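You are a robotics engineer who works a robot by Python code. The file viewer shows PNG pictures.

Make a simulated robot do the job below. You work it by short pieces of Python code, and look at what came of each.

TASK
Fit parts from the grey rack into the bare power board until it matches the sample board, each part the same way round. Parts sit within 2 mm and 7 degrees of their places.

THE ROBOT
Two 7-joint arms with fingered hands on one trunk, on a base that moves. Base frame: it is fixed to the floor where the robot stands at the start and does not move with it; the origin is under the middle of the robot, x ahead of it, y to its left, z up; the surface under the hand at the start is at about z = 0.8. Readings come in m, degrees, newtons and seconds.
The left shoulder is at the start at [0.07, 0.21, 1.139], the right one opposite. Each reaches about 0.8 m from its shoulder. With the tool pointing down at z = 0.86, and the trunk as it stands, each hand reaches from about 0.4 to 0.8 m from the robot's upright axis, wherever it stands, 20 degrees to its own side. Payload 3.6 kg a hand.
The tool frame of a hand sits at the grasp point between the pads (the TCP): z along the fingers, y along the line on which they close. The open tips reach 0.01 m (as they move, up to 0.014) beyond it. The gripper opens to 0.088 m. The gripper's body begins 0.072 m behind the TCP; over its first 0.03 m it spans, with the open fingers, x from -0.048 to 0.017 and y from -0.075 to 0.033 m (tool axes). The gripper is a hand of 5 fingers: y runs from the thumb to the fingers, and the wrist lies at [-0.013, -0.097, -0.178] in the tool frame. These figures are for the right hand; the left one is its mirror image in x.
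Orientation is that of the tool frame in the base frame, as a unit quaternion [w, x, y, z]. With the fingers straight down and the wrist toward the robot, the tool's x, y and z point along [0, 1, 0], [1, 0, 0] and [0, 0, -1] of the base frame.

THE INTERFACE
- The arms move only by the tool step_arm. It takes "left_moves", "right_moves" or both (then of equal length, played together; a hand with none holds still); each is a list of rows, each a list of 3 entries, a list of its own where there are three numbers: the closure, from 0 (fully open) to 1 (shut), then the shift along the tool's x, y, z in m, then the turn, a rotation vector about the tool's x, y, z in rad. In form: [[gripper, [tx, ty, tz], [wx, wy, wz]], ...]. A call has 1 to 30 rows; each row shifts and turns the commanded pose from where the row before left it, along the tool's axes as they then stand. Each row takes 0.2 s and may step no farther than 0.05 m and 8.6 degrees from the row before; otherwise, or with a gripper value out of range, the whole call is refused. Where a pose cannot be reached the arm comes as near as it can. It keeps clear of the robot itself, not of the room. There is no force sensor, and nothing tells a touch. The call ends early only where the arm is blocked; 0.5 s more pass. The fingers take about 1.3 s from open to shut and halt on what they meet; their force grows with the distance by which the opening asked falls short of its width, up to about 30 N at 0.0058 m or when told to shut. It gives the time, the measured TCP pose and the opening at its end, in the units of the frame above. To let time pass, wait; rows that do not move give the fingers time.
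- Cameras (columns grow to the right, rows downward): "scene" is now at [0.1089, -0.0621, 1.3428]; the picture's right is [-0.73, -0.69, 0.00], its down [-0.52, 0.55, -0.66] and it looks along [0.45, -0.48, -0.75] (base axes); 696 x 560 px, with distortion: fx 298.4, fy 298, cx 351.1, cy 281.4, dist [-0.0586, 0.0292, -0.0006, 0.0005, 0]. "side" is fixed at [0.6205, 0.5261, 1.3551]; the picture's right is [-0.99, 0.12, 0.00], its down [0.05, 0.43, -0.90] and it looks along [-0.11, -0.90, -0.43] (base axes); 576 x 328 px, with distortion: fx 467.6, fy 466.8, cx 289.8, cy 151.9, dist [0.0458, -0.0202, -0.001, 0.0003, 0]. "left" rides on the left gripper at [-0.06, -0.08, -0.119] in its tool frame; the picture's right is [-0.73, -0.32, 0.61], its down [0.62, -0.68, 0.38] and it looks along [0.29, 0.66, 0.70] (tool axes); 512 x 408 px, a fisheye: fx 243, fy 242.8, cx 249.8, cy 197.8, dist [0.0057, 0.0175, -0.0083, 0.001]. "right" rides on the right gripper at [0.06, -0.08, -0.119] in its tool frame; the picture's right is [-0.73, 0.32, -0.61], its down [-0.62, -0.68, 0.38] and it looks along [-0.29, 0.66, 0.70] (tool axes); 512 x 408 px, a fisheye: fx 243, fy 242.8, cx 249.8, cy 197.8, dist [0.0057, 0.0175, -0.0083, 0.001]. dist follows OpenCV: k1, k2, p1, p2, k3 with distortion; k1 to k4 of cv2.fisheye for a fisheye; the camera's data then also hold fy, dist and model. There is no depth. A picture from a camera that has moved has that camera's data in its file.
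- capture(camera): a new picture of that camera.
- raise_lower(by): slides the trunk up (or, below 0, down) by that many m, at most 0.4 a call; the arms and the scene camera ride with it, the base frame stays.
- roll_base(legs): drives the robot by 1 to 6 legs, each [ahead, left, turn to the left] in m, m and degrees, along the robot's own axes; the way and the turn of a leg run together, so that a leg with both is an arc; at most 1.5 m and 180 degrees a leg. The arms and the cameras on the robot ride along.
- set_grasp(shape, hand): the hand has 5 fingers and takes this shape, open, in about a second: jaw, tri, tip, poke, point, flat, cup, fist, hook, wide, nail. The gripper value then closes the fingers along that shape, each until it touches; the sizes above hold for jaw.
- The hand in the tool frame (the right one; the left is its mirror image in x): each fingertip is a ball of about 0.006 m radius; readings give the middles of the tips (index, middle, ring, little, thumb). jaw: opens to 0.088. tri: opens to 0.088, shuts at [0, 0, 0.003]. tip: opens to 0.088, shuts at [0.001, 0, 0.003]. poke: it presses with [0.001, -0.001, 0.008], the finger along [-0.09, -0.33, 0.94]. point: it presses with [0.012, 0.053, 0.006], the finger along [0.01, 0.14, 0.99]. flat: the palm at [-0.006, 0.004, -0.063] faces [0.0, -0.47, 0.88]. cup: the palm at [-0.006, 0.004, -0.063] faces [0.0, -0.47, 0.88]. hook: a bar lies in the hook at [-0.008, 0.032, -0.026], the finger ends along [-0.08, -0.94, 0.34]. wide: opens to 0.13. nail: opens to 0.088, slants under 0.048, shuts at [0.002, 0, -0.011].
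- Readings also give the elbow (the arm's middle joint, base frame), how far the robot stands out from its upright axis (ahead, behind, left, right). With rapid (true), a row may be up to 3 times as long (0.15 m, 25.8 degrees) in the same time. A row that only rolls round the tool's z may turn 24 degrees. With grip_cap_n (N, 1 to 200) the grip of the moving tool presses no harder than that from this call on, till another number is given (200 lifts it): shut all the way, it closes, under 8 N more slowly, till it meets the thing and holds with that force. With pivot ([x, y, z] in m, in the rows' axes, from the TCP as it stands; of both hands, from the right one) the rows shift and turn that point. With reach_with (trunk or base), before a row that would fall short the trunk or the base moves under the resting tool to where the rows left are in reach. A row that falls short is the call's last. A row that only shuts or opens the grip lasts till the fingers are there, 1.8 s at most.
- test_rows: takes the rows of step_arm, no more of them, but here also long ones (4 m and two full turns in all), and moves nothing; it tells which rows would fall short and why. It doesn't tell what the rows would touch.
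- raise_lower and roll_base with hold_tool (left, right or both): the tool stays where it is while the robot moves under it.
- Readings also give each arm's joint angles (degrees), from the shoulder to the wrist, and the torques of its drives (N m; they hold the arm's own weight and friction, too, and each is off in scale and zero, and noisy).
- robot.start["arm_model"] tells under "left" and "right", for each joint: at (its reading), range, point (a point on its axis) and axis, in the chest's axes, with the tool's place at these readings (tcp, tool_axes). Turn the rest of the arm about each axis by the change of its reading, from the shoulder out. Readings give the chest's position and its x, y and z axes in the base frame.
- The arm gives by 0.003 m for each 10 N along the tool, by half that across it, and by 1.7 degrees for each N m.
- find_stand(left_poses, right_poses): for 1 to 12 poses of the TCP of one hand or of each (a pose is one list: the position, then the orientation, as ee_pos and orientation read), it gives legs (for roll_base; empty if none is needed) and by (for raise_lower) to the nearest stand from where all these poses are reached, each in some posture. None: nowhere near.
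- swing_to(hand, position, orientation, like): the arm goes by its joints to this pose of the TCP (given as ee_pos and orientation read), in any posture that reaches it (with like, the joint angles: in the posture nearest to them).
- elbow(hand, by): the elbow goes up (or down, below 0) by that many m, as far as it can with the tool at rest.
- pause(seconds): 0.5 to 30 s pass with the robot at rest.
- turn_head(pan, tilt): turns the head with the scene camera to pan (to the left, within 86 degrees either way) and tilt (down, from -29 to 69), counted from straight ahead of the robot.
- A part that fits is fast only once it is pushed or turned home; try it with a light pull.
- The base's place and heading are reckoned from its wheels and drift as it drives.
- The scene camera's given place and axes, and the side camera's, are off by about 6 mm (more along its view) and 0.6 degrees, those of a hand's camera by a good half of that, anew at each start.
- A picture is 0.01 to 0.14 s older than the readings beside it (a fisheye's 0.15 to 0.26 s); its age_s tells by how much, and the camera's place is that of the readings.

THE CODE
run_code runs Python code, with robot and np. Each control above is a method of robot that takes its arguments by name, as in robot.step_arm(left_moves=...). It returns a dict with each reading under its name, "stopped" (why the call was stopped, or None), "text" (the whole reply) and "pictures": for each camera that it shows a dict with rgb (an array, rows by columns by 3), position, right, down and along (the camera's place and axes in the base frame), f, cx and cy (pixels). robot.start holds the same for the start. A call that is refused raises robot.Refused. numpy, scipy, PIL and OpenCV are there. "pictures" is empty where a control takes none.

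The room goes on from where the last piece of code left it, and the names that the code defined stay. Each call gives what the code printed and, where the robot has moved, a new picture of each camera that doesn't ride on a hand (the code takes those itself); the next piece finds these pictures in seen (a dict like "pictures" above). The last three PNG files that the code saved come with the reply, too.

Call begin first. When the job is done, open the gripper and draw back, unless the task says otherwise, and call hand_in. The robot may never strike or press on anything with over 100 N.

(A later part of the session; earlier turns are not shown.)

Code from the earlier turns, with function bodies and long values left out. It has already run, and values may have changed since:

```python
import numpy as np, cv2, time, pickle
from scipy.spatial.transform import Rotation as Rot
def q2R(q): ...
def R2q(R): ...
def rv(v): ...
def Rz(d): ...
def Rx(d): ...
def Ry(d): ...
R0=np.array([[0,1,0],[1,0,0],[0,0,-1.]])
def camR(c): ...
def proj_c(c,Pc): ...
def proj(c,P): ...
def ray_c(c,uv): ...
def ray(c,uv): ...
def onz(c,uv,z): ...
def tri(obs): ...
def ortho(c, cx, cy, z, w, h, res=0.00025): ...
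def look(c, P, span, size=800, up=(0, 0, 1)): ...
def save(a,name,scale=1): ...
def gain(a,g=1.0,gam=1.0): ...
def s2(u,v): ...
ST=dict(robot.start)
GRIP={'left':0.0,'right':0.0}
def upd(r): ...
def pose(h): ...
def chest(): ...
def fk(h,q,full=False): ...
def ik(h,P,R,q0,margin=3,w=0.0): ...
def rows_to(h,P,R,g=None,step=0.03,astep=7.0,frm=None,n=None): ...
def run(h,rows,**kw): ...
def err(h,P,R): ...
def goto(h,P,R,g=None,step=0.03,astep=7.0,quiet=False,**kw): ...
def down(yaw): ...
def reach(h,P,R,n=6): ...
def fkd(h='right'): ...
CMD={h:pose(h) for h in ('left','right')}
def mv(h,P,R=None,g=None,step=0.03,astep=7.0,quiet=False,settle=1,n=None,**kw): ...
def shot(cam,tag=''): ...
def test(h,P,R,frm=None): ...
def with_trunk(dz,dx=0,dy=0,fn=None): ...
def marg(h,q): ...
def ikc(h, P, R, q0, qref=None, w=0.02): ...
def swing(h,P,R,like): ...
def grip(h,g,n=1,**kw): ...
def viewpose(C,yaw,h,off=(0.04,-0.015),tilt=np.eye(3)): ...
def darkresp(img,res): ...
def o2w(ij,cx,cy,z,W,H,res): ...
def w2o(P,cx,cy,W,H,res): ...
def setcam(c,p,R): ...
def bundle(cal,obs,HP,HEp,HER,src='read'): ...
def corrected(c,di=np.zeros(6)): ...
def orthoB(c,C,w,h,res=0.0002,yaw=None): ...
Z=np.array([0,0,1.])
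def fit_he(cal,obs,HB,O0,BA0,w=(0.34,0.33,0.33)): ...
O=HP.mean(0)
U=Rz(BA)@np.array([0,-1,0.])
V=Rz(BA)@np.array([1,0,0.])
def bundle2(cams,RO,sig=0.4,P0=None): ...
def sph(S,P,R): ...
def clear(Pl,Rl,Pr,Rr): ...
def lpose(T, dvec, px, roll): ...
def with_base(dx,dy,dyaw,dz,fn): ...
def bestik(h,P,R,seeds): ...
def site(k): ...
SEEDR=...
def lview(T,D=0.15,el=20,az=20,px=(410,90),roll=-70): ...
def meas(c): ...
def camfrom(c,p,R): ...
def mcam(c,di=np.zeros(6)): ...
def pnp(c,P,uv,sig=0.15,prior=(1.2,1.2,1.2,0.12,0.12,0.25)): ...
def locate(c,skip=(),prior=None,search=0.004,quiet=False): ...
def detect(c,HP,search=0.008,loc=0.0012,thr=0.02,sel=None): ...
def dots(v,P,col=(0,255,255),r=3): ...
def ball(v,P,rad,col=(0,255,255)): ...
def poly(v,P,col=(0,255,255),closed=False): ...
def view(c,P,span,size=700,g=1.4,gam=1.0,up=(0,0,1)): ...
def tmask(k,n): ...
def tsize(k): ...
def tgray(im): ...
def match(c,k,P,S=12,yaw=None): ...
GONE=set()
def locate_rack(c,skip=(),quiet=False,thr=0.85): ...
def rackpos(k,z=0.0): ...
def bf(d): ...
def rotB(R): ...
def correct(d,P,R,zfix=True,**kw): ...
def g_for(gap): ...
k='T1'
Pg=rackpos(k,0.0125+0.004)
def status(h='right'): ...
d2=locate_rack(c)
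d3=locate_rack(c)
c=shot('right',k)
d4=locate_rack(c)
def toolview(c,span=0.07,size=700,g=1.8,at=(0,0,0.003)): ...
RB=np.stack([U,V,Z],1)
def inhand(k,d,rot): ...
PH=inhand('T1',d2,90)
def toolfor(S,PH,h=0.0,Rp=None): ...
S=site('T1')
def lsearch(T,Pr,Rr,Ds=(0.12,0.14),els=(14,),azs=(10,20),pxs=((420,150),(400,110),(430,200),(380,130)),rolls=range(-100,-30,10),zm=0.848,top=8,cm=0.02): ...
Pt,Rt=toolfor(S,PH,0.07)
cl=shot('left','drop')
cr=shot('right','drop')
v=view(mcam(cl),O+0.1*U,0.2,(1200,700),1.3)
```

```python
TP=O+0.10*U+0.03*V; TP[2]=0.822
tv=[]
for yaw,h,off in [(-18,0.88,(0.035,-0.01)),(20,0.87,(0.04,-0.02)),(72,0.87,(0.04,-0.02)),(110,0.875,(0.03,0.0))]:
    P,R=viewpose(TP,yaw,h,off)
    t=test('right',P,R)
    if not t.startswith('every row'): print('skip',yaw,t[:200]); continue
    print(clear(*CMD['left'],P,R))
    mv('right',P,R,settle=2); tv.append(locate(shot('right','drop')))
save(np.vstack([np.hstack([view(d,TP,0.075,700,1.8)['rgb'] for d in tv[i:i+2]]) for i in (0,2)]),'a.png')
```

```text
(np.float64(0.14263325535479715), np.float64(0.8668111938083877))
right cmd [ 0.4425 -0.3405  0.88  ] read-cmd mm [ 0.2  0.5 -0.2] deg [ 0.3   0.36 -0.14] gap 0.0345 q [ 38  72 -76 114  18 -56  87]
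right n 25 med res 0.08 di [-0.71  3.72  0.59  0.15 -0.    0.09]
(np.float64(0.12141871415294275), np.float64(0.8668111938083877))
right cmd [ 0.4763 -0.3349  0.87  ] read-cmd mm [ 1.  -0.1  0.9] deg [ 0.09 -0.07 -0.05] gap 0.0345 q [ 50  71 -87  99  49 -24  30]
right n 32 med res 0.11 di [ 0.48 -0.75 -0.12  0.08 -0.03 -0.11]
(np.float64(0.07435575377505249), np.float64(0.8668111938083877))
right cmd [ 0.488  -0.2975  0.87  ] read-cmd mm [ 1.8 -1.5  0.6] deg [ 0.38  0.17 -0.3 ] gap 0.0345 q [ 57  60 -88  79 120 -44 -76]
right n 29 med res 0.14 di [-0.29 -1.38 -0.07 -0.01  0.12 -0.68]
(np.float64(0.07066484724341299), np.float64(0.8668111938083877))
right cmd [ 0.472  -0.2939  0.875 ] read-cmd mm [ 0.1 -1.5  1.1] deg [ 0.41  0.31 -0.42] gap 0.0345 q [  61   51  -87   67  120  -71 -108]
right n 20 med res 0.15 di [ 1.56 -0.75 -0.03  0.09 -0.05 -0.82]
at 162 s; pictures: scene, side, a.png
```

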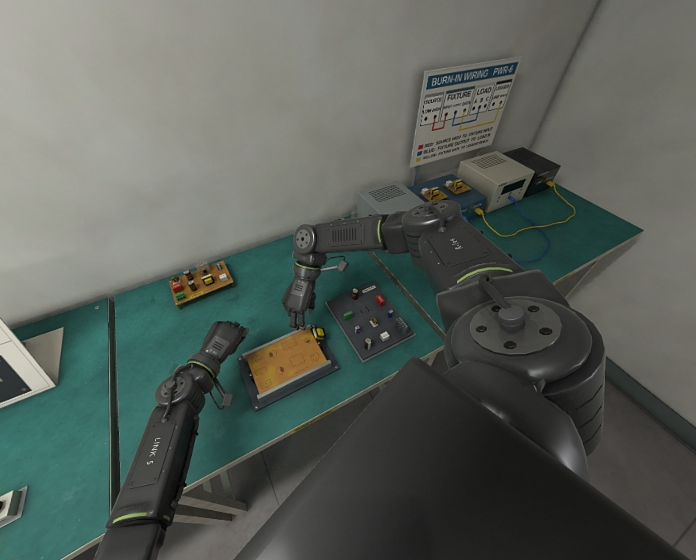

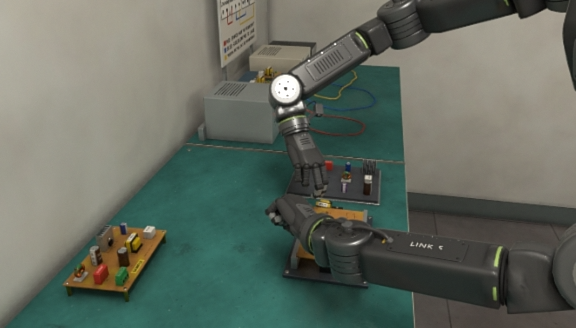

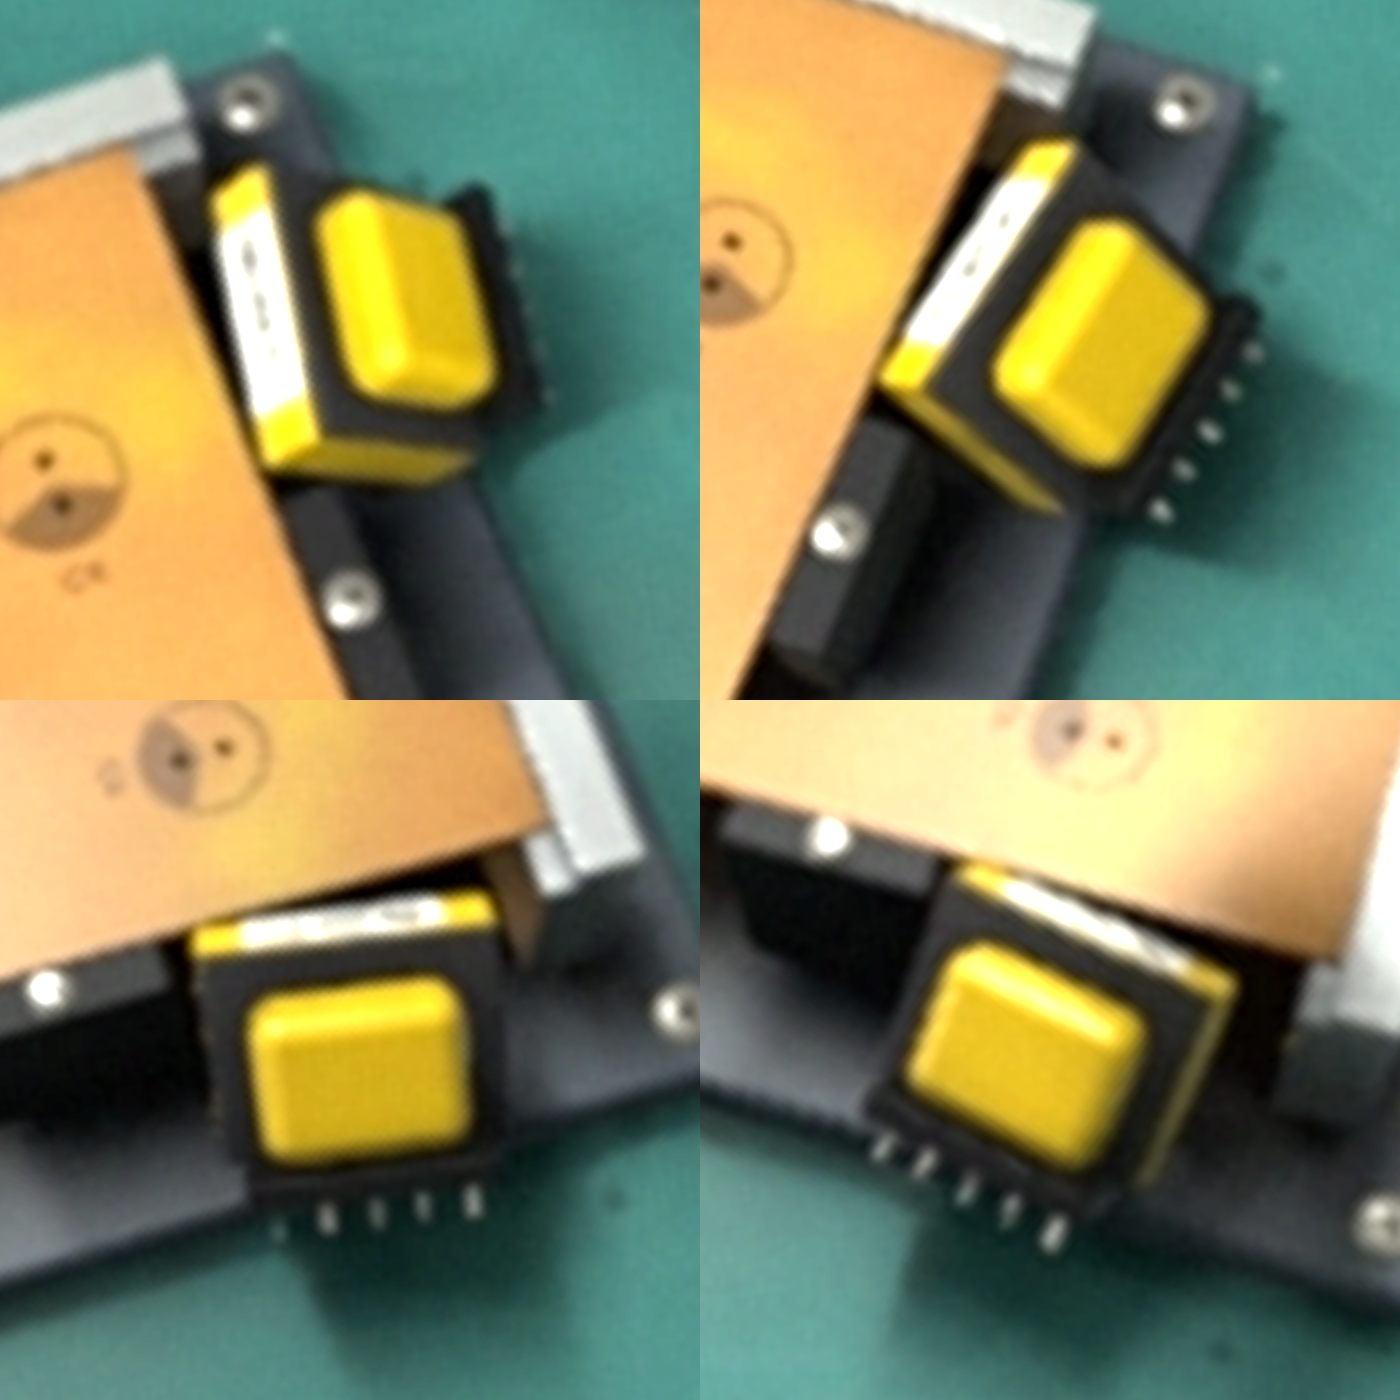

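```python
VV=[look(d,TP,0.075,700) for d in tv]
ob=[]
cor={0:[(267,472),(322,437),(212,205),(268,166)],1:[(182,383),(214,391),(335,142),(378,143)],2:[(193,227),(193,255),(487,191),(496,222)],3:[(265,164),(255,180),(536,275),(530,300)]}
pin={1:[(463,516),(486,473),(513,435),(533,395),(556,354)],2:[(278,536),(328,531),(378,526),(424,520),(474,515)],3:[(177,458),(220,477),(263,500),(305,525),(348,549)]}
C_=np.array([tri([(VV[i],np.array(cor[i][j],float)) for i in cor])[0] for j in range(4)]); Pn_=np.array([tri([(VV[i],np.array(pin[i][j],float)) for i in pin])[0] for j in range(5)])
for p in np.r_[C_,Pn_]: print(bf(p-O))
def rigid(A,B):
    R=Rot.align_vectors(B-B.mean(0),A-A.mean(0))[0].as_matrix(); return B.mean(0)-R@A.mean(0),R
M=np.array([(-15.2,4,25),(-15.2,-4,25),(15.2,4,25),(15.2,-4,25)]+[(x,-10,-4) for x in(-10,-5,0,5,10)])*1e-3
t_,R_=rigid(M,np.r_[C_,Pn_]); print((M@R_.T+t_-np.r_[C_,Pn_])*1000); print(bf(t_-O),RB.T@R_)
def box(x0,x1,y0,y1,z0,z1):
    c=np.array([[x,y,z] for x in(x0,x1) for y in(y0,y1) for z in(z0,z1)])*1e-3
    return [c[[a,b]] for a in range(8) for b in range(a+1,8) if bin(a^b).count('1')==1]
def pins(L,l=4): return [np.array([[x,y,0],[x,y,-l]])*1e-3 for x,y in L]
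MOD={'T1':box(-15.2,15.2,-4,4,3,25)+box(-11,11,-10,10,5,20)+box(-12.5,12.5,-12,12,0,3)+pins([(x,-10) for x in(-10,-5,0,5,10)]+[(x,10) for x in(-5,0,5)])}
def draw(v,k,t,R,col=(0,255,255)):
    for s in MOD[k]: poly(v,s@R.T+t,col)
ims=[]
for d in tv:
    v=view(d,TP,0.06,700,1.8); draw(v,'T1',t_,R_,(255,0,255)); ims.append(v['rgb'])
save(np.vstack([np.hstack(ims[:2]),np.hstack(ims[2:])]),'a.png')
c=shot('right'); locate(c)
upd(robot.pause(seconds=1)); c=shot('right'); _=locate(c)
```

```text
[86.61 16.91  1.27]
[91.48 16.62  5.66]
[91.19 47.23  0.99]
[96.76 46.77  5.69]
[117.5   16.97  -9.35]
[118.33  22.04  -9.06]
[119.46  27.05  -8.97]
[120.16  31.98  -9.68]
[121.15  37.08  -9.6 ]
[[ 0.3877  0.0553 -0.6281]
 [-0.3148 -0.3115  0.7883]
 [-0.0809 -0.2624 -0.6901]
 [-0.4028 -0.0194  0.4148]
 [ 0.2109 -0.109   0.1578]
 [ 0.0854 -0.0621 -0.1954]
 [ 0.1033  0.2427 -0.3422]
 [ 0.062   0.1314  0.3158]
 [-0.0509  0.3349  0.1792]]
[109.54  28.63 -13.82] [[ 0.1653 -0.6797 -0.7146]
 [ 0.9862  0.1055  0.1277]
 [-0.0114 -0.7259  0.6877]]
right n 20 med res 0.14 di [ 1.5  -0.82 -0.01  0.1  -0.06 -0.87]
right n 18 med res 0.13 di [ 0.98 -0.88 -0.3  -0.06  0.08 -0.05]
at 163 s; pictures: scene, side, a.png
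```

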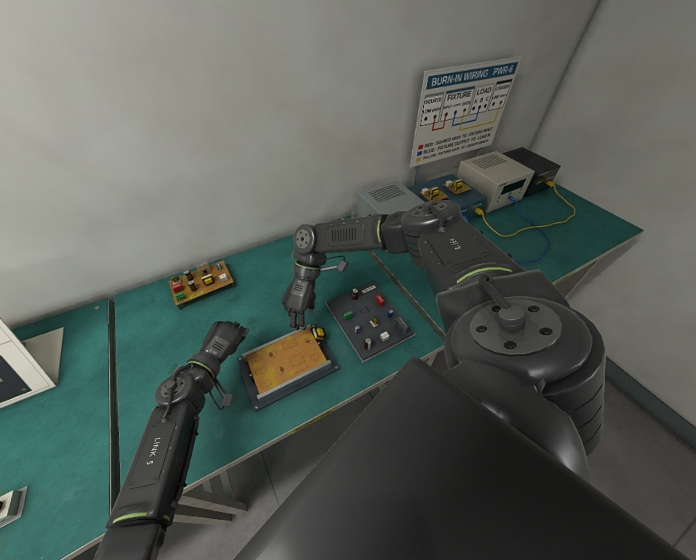

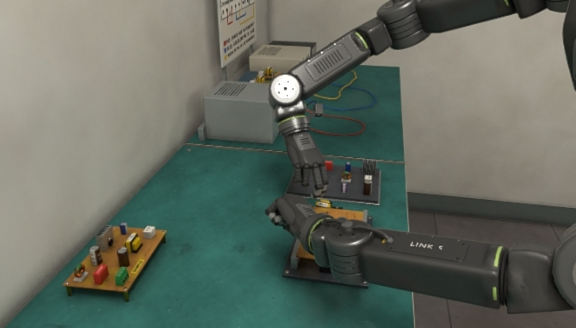

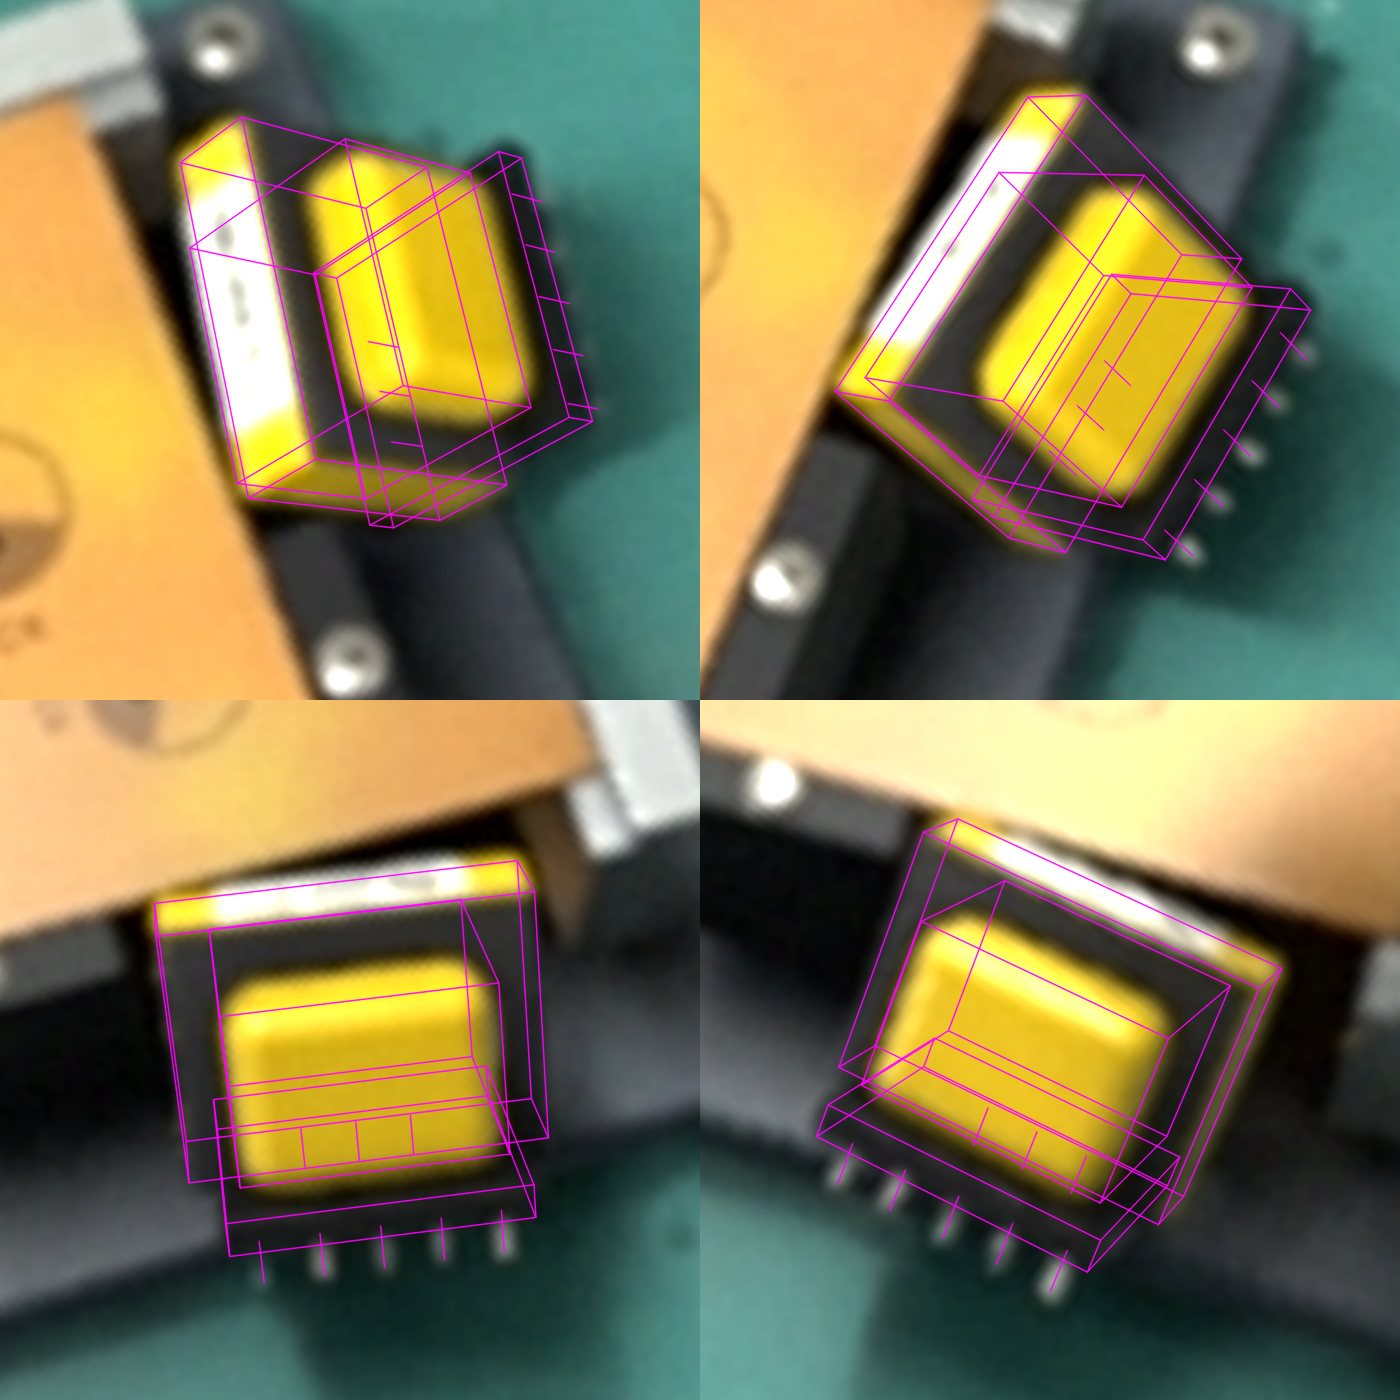

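```python
_shot1=shot
def shot(cam,tag='',wait=0.6):
    if wait: upd(robot.pause(seconds=wait))
    return _shot1(cam,tag)
T1t,T1R=t_.copy(),R_.copy()
xa=T1R[:,0].copy(); xa[2]=0; xa/=np.linalg.norm(xa)
ty=-xa; tz=-Z; Rg=np.stack([np.cross(ty,tz),ty,tz],1)
pinch=T1t+T1R@np.array([0,-0.0003,0.0095])
Pg=pinch-Rg@np.array([0,-0.0006,0.0042])
print(bf(pinch-O),np.degrees(np.arctan2(ty[1],ty[0])))
print('index ball',bf(pinch+ty*0.0245-O),'thumb',bf(pinch-ty*0.0245-O))
PH=(Rg.T@(T1t-Pg),Rg.T@T1R)
for nm,(P,R) in dict(pick=(Pg,Rg),up=(Pg+[0,0,.05],Rg),place=toolfor(site('T1'),PH,0),hover=toolfor(site('T1'),PH,0.05)).items():
    q=bestik('right',P,R,[ST['right_joint angles']]+SEEDR); print(nm,P,q if q is None else (q.round(0),marg('right',q).min()),clear(*CMD['left'],P,R))
print(test('right',Pg+[0,0,.04],Rg)[:300])
```

```text
[102.95  29.82  -7.07] 152.3768856722919
index ball [98.9   5.65 -7.07] thumb [107.    53.98  -7.07]
pick [ 0.4422 -0.3066  0.8287] (array([  75.,   35., -129.,   55.,  -45.,   75.,   30.]), np.float64(5.658279798536569)) (np.float64(0.09454665875332056), np.float64(0.8668111938083877))
up [ 0.4422 -0.3066  0.8787] (array([  84.,   40., -131.,   66.,  -45.,   76.,   34.]), np.float64(5.0039264161706285)) (np.float64(0.09343578565307475), np.float64(0.8668111938083877))
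place [ 0.4229 -0.2147  0.8439] (array([ 21.,  62., -75., 113., -32., -28.,  28.]), np.float64(31.455832824507297)) (np.float64(0.07223722518788556), np.float64(0.8668111938083877))
hover [ 0.4229 -0.2147  0.8939] (array([ 24.,  68., -73., 122., -21., -31.,  20.]), np.float64(21.866343450844028)) (np.float64(0.06580015812702578), np.float64(0.8668111938083877))
every row is in reach
right fingertips at the last pose, as now bent (base frame): [[0.419, -0.302, 0.866], [0.425, -0.288, 0.866], [0.458, -0.291, 0.916], [0.462, -0.282, 0.921], [0.464, -0.318, 0.866]]
at 163 s; pictures: scene, side
```

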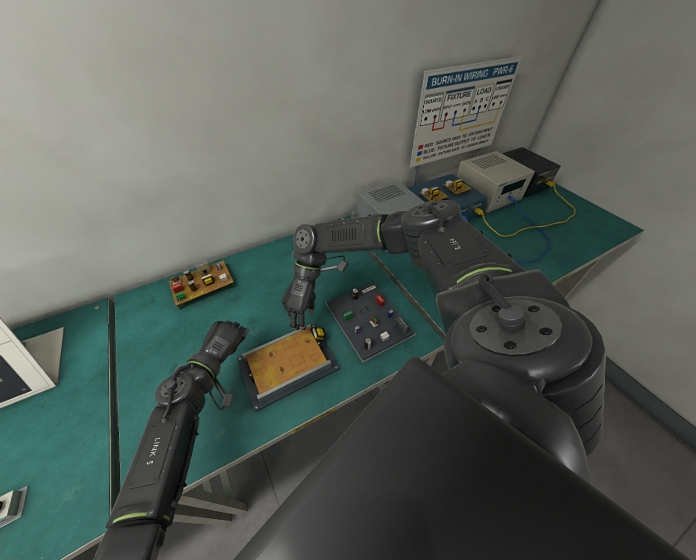

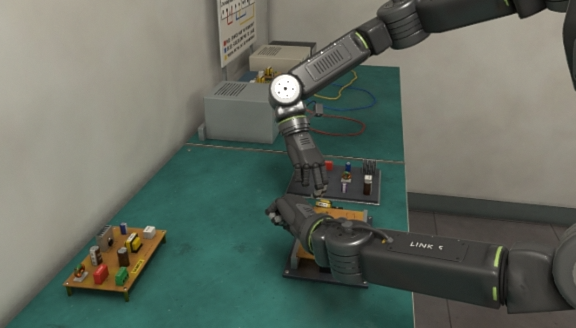

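```python
Rg=Rz(2)@Rg
pinch=T1t+T1R@np.array([0,-0.0005,0.0088])
Pg=pinch-Rg@np.array([0,-0.0006,0.0042])
mv('right',CMD['right'][0]+[0,0,0.015])
upd(robot.set_grasp(shape='tip',hand='right')); GRIP['right']=0
mv('right',Pg+[0,0,0.045],Rg,g=0.545); grip('right',0.545,2); status()
mv('right',Pg+[0,0,0.025],Rg)
d=locate(shot('right')); print(bf(d['P']-Pg),rotB(d['R']@Rg.T))
PH=(Rg.T@(T1t-Pg),Rg.T@T1R)
Pm,Rm=toolfor(site('T1'),PH,0.04)
rows=rows_to('right',Pg+[0,0,0.05],Rg,frm=CMD['right'])+rows_to('right',Pm,Rm,frm=(Pg+[0,0,0.05],Rg))+rows_to('right',*toolfor(site('T1'),PH,0.0),frm=(Pm,Rm))
print(len(rows),robot.test_rows(right_moves=rows)['text'])
w=view(d,Pg,0.08,800,1.6); draw(w,'T1',T1t,T1R,(255,0,255)); ball(w,d['P']+(d['tips'][[0,4]]+[0,0,0.0012])@d['R'].T,0.006); ball(w,Pg+(d['tips'][[0,4]]+[0,0,0.0012])@Rg.T,0.006,(255,0,0))
dl=locate(shot('left'))
v=view(dl,Pg+[0,0,0.01],0.08,800,1.2); ball(v,d['P']+(d['tips'][[0,4]]+[0,0,0.0012])@d['R'].T,0.006); draw(v,'T1',T1t,T1R,(255,0,255))
save(np.hstack([w['rgb'],v['rgb']]),'a.png')
```

```text
right cmd [ 0.472  -0.2939  0.89  ] read-cmd mm [ 0.4 -0.   1.5] deg [ 0.19  0.27 -0.19] gap 0.0345 q [  62   53  -87   70  120  -72 -106]
right cmd [ 0.4419 -0.3072  0.8733] read-cmd mm [ 2.   0.4 -0.5] deg [ 0.1   0.06 -0.21] gap 0.0396 q [  78   43 -119   66  125  -80 -143]
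gap 0.0396 tips [[-0.1, 26.8, 3.2], [-7.5, -2.6, -40.5], [-0.3, -26.8, 2.6]]
right cmd [ 0.4419 -0.3072  0.8533] read-cmd mm [ 0.5  0.8 -0.4] deg [ 0.1   0.06 -0.21] gap 0.0396 q [  75   41 -118   62  125  -80 -145]
right n 6 med res 0.2 di [ 0.76 -0.13 -1.29 -0.07  0.    0.01]
[-0.96  1.13 23.58] [-0.04  0.   -0.11]
17 every row is in reach
right fingertips at the last pose, as now bent (base frame): [[0.433, -0.191, 0.84], [0.4, -0.209, 0.876], [0.403, -0.213, 0.891], [0.406, -0.215, 0.902], [0.417, -0.241, 0.842]]
left n 29 med res 0.17 di [ 0.21  0.21 -0.6   0.02  0.03  0.02]
at 169 s; pictures: scene, side, a.png
```

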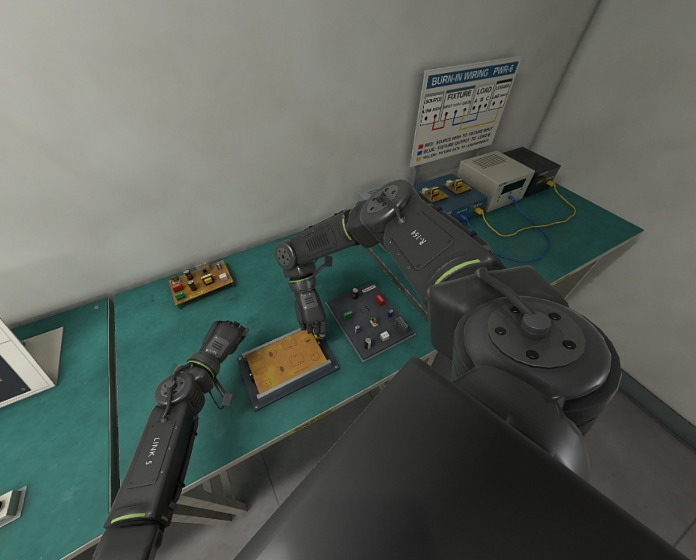

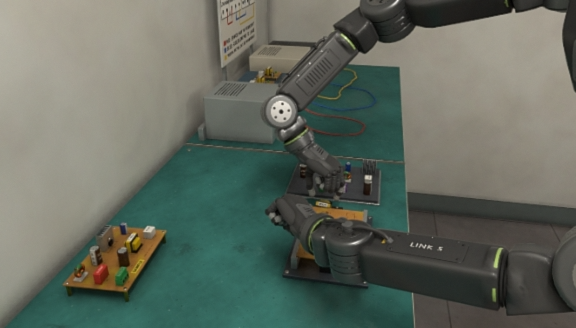

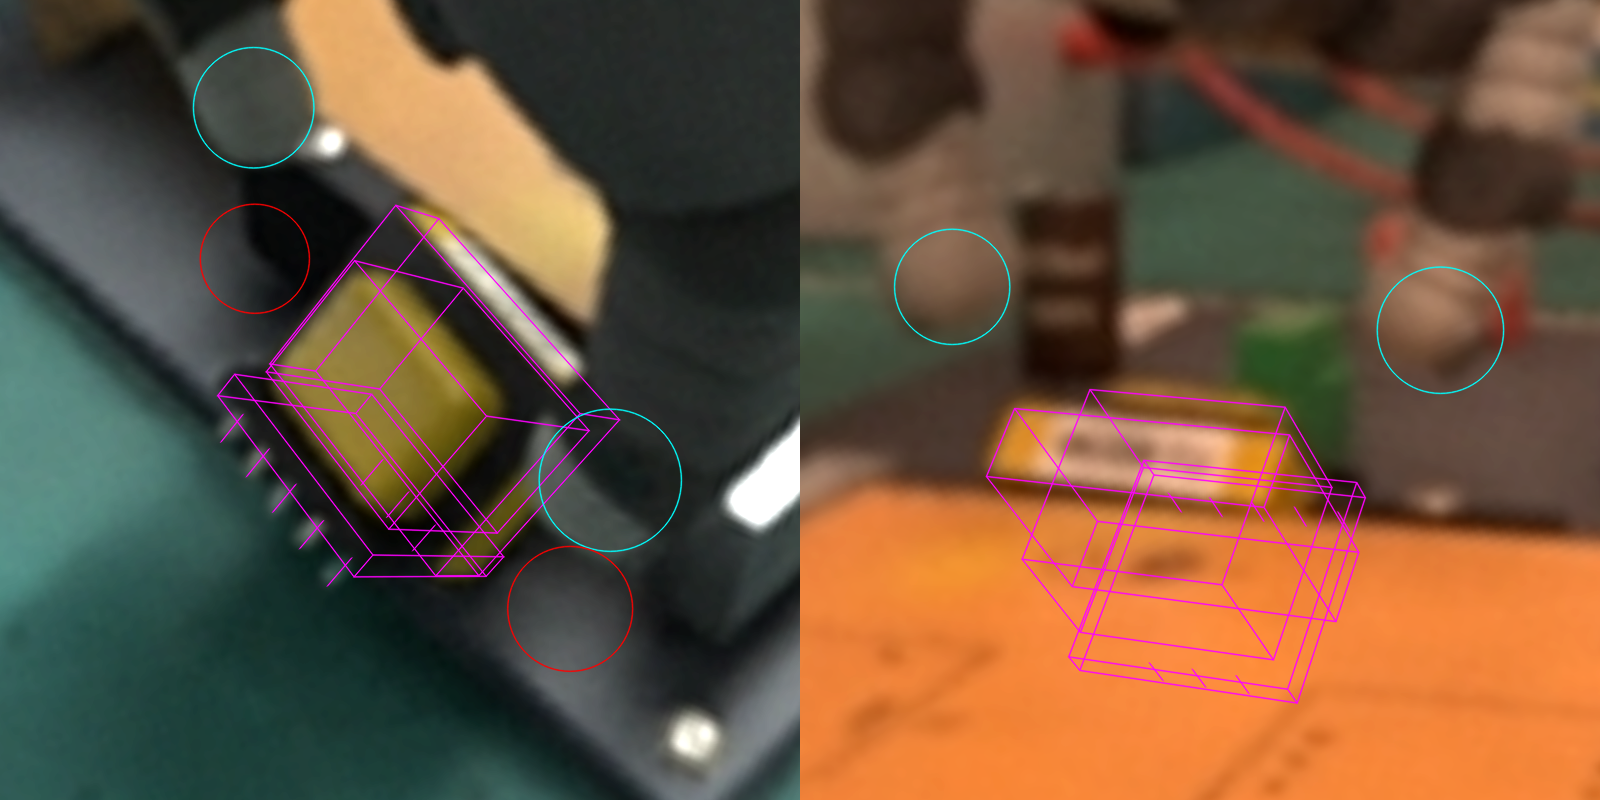

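```python
def both(P,span=0.07,mods=(),gr=1.6,size=760,tips=(0,4),name='a.png',left=True,skip=()):
    d=locate(shot('right'),skip=skip); vs=[view(d,P,span,size,gr)]
    dl=None
    if left: dl=locate(shot('left',wait=0),skip=skip); vs.append(view(dl,P,span,size,1.15))
    for v in vs:
        for k,t,R in mods: draw(v,k,t,R,(255,0,255))
        if tips: ball(v,d['P']+(d['tips'][list(tips)]+[0,0,0.0012])@d['R'].T,0.006)
    save(np.hstack([v['rgb'] for v in vs]),name); return d,dl
correct(d,Pg+[0,0,0.008],Rg,step=0.006)
d=locate(shot('right')); print(bf(d['P']-Pg),rotB(d['R']@Rg.T))
correct(d,Pg,Rg,step=0.004)
d,dl=both(Pg,mods=[('T1',T1t,T1R)]); print(bf(d['P']-Pg),rotB(d['R']@Rg.T)); status()
```

```text
correct by [  0.96  -1.13 -15.58] [ 0.04 -0.    0.11]
right n 7 med res 0.32 di [ 0.42  0.3  -1.49 -0.07  0.04  0.  ]
[ 0.36 -0.31  8.57] [-0.06 -0.03 -0.09]
  correct by [-0.36  0.31 -8.57] [0.06 0.03 0.09]
right n 2 med res 0.08 di [ 1.07 -0.45 -1.29 -0.02  0.01 -0.06]
left n 26 med res 0.14 di [ 0.17  0.19 -0.56  0.01  0.    0.02]
[ 0.2   0.83 -0.87] [-0.07  0.12  0.11]
gap 0.0396 tips [[-0.1, 26.8, 3.2], [-7.5, -2.6, -40.5], [-0.3, -26.8, 2.6]]
at 173 s; pictures: scene, side, a.png
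```

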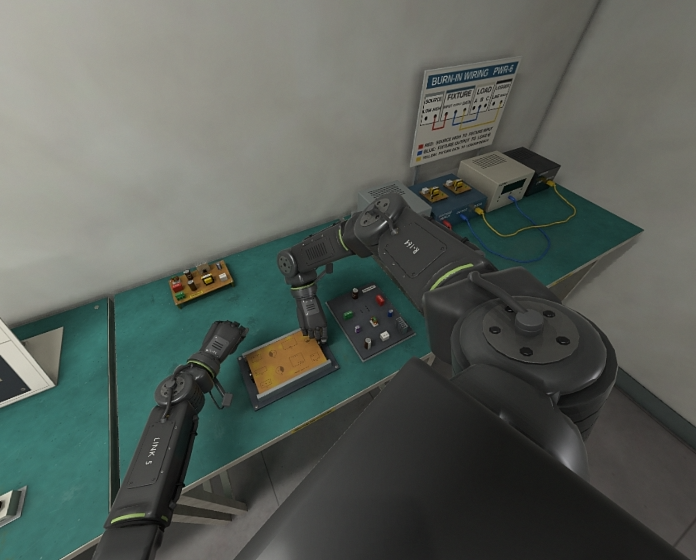

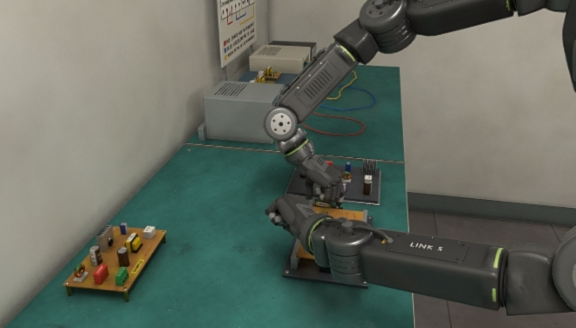

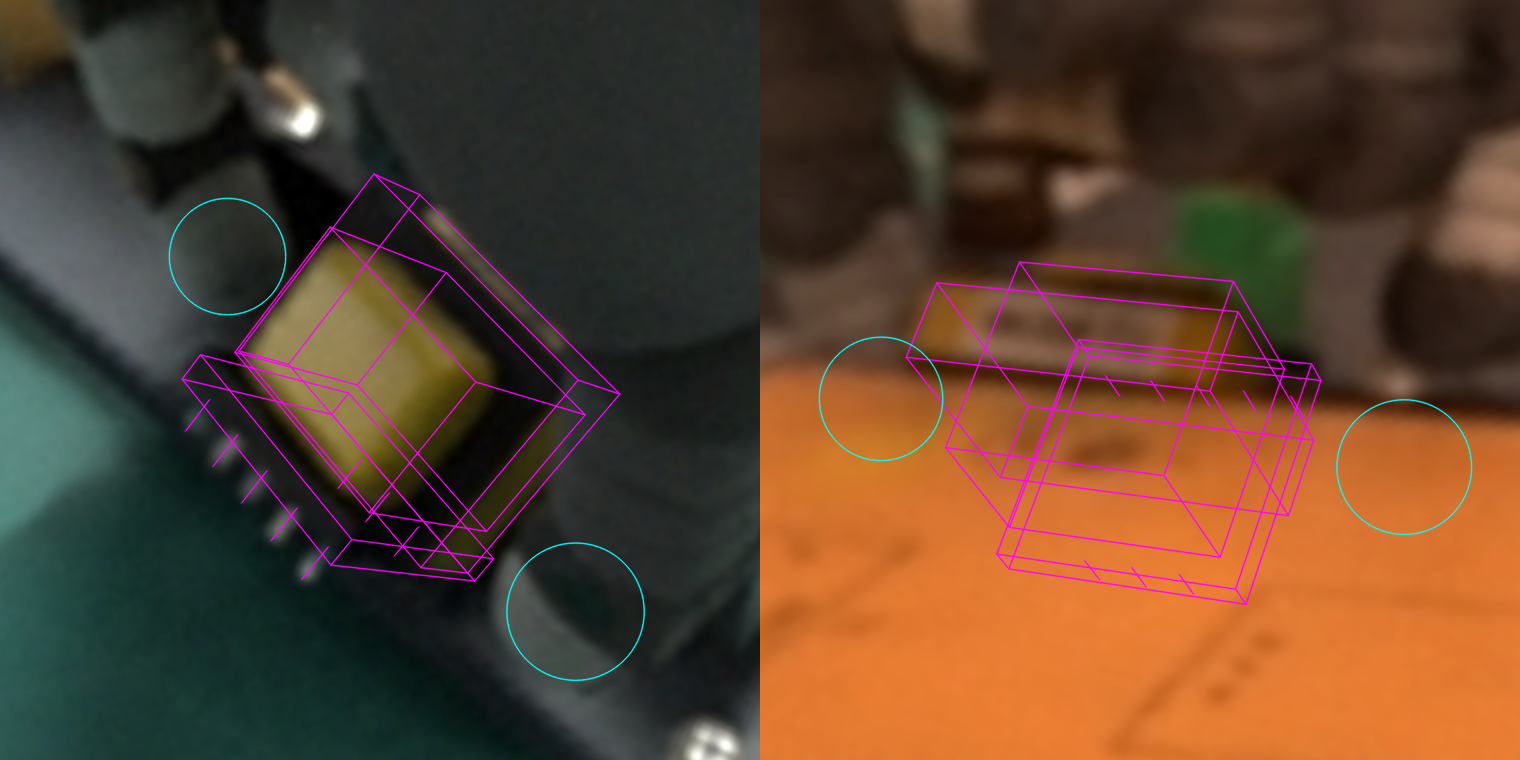

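```python
grip('right',1.0,1,grip_cap_n=5); status()
for i in range(3):
    upd(robot.pause(seconds=2)); status()
d,dl=both(Pg,mods=[('T1',T1t,T1R)]); print(bf(d['P']-Pg))
```

```text
gap 0.0275 tips [[-0.2, 18.1, 2.9], [-6.9, -3.1, -42.1], [0.1, -20.2, 2.0]]
gap 0.0279 tips [[0.9, 18.1, 2.7], [-7.7, -1.9, -47.3], [0.1, -20.2, 2.0]]
gap 0.0279 tips [[0.9, 18.1, 2.7], [-7.7, -1.9, -47.3], [0.1, -20.2, 2.0]]
gap 0.0269 tips [[0.9, 18.1, 2.7], [-7.7, -1.9, -47.3], [1.2, -19.5, 2.9]]
right n 2 med res 0.18 di [ 0.52 -0.26 -1.21 -0.02  0.01 -0.  ]
left n 27 med res 0.14 di [ 0.19  0.08 -0.62  0.03  0.03  0.02]
[ 0.13  0.2  -0.92]
at 180 s; pictures: scene, side, a.png
```

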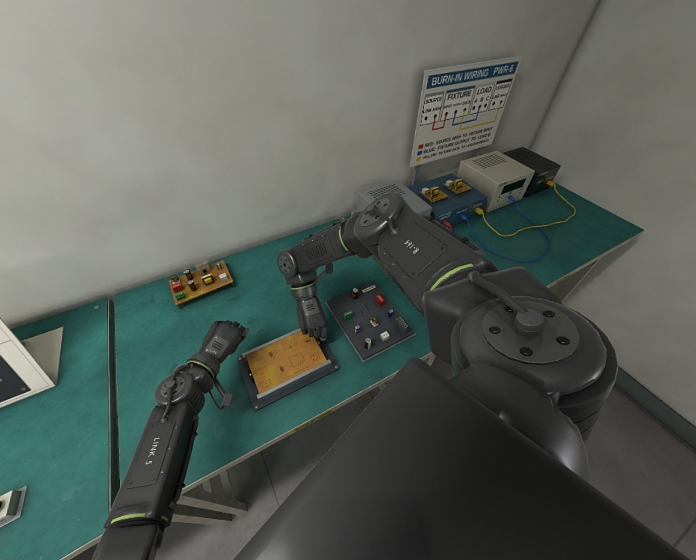

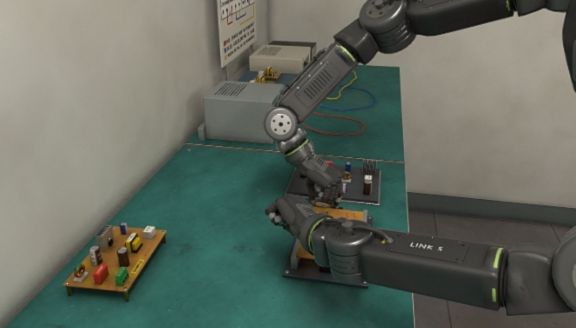

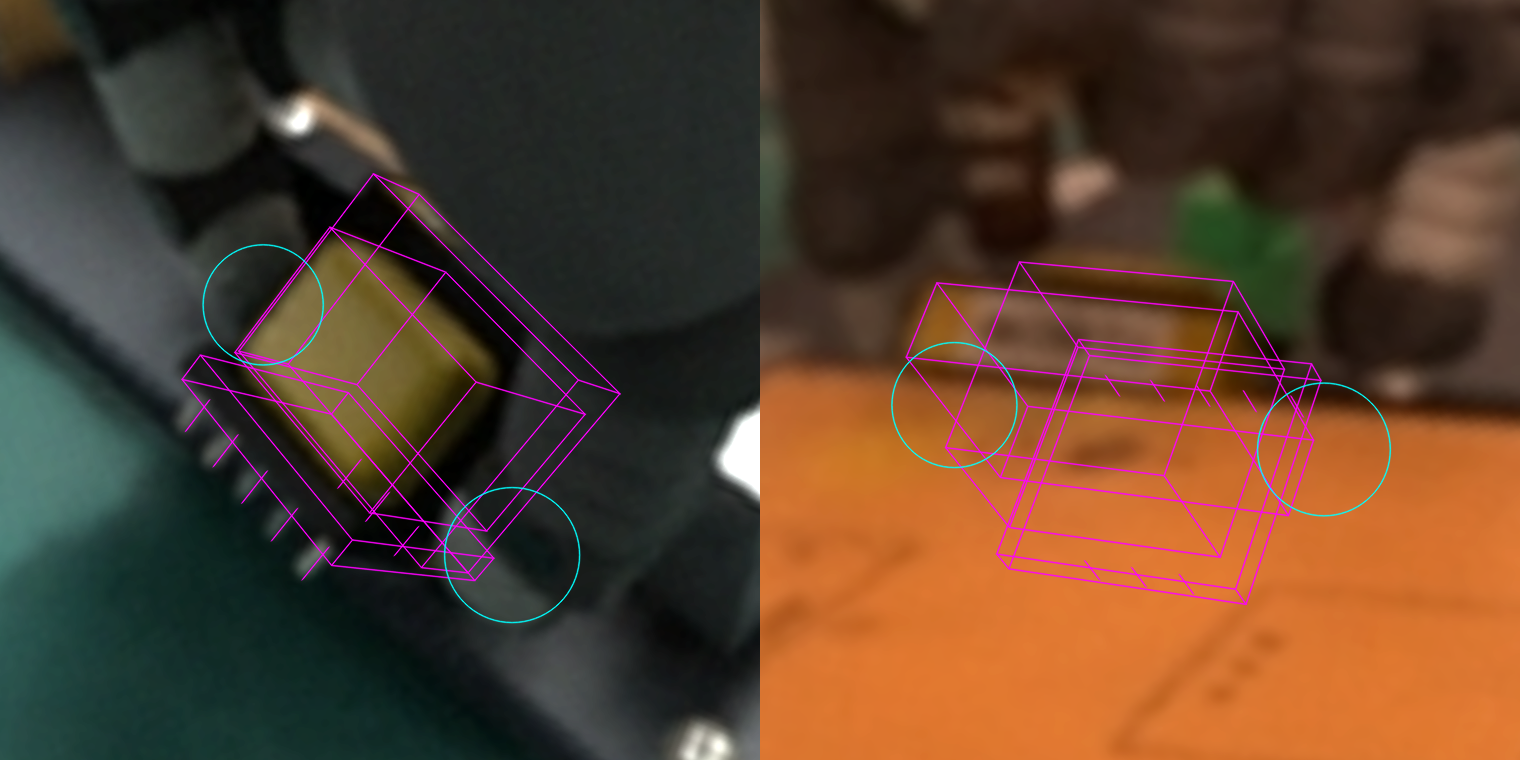

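```python
for i in range(3):
    upd(robot.pause(seconds=1.5)); status()
c0=shot('right')
mv('right',CMD['right'][0]+0.001*U+[0,0,0.004],step=0.002); status()
c1=shot('right'); status()
upd(robot.pause(seconds=3)); c2=shot('right'); status()
save(np.hstack([toolview(x,span=0.06,size=520,g=2.5)['rgb'] for x in (c0,c1,c2)]),'a.png')
```

```text
gap 0.026 tips [[0.9, 18.1, 2.7], [-7.7, -1.9, -47.3], [1.2, -19.8, 3.1]]
gap 0.0258 tips [[0.9, 18.1, 2.7], [-7.7, -1.9, -47.3], [1.2, -19.8, 3.1]]
gap 0.0258 tips [[0.9, 18.1, 2.7], [-7.7, -1.9, -47.3], [1.2, -19.8, 3.1]]
right cmd [ 0.4406 -0.3085  0.8332] read-cmd mm [ 0.9  0.6 -0.7] deg [0.26 0.13 0.01] gap 0.0258 q [  72   39 -117   57  125  -79 -148]
gap 0.0258 tips [[0.9, 18.1, 2.7], [-7.7, -1.9, -47.3], [1.2, -19.8, 3.1]]
gap 0.0271 tips [[0.9, 18.1, 2.7], [-7.7, -1.9, -47.3], [2.1, -20.4, 2.8]]
gap 0.0234 tips [[-1.1, 18.9, 4.1], [-7.7, -1.9, -47.3], [0.0, -20.0, 3.1]]
at 191 s; pictures: scene, side, a.png
```

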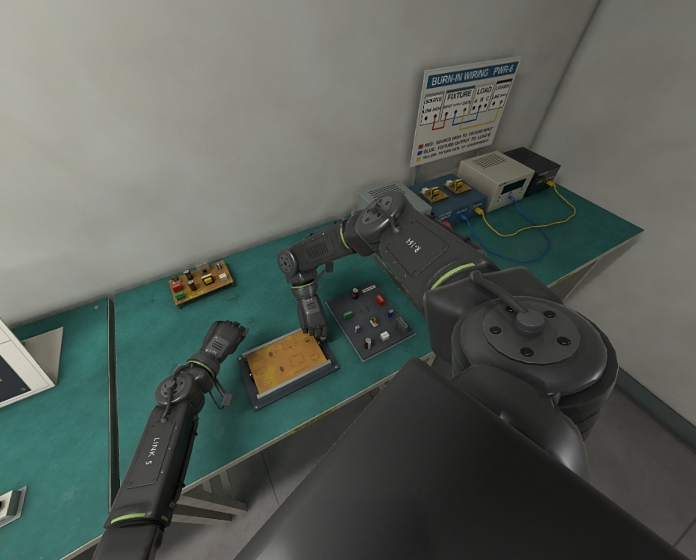

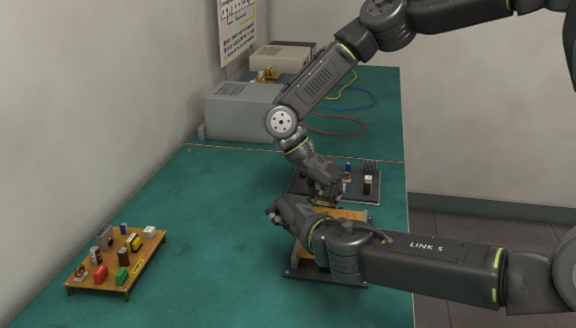

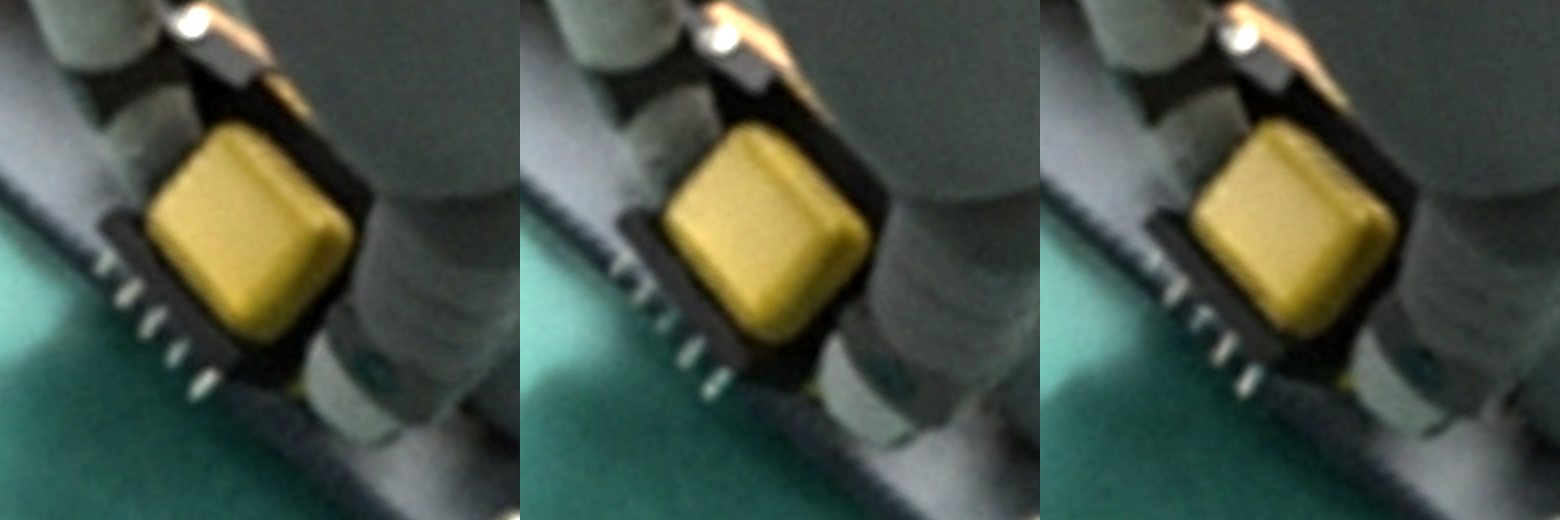

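```python
mv('right',CMD['right'][0]+[0,0,-0.003],step=0.002); status()
c0=shot('right',wait=0.5); status()
grip('right',g_for(0.034),2); status()
c1=shot('right',wait=0.5)
grip('right',g_for(0.028),2,grip_cap_n=200); status()
cs=[]
for i in range(4):
    cs.append(shot('right',wait=2)); status()
save(np.vstack([np.hstack([toolview(x,span=0.06,size=520,g=2.5)['rgb'] for x in l]) for l in ([c0,c1,cs[0]],cs[1:])]),'a.png')
```

```text
right cmd [ 0.4406 -0.3085  0.8302] read-cmd mm [ 0.2  1.1 -0.2] deg [0.26 0.13 0.01] gap 0.0234 q [  71   38 -117   57  125  -79 -148]
gap 0.0234 tips [[-1.1, 18.9, 4.1], [-7.7, -1.9, -47.3], [0.0, -20.0, 3.1]]
gap 0.0234 tips [[-1.1, 18.9, 4.1], [-7.7, -1.9, -47.3], [0.0, -20.0, 3.1]]
gap 0.0329 tips [[0.4, 24.1, 3.9], [-7.6, -3.6, -40.0], [-1.3, -23.5, 3.4]]
gap 0.0264 tips [[0.9, 15.6, 2.4], [-6.7, -2.8, -44.8], [-0.5, -17.9, 1.8]]
gap 0.0301 tips [[-0.4, 19.9, 3.4], [-7.0, -3.1, -39.8], [0.1, -22.1, 3.3]]
gap 0.0318 tips [[0.3, 21.3, 2.9], [-7.0, -3.1, -39.8], [0.2, -21.8, 1.9]]
gap 0.0318 tips [[0.3, 21.3, 2.9], [-7.0, -3.1, -39.8], [0.2, -21.8, 1.9]]
gap 0.0318 tips [[0.3, 21.3, 2.9], [-7.0, -3.1, -39.8], [0.2, -21.8, 1.9]]
at 203 s; pictures: scene, side, a.png
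```

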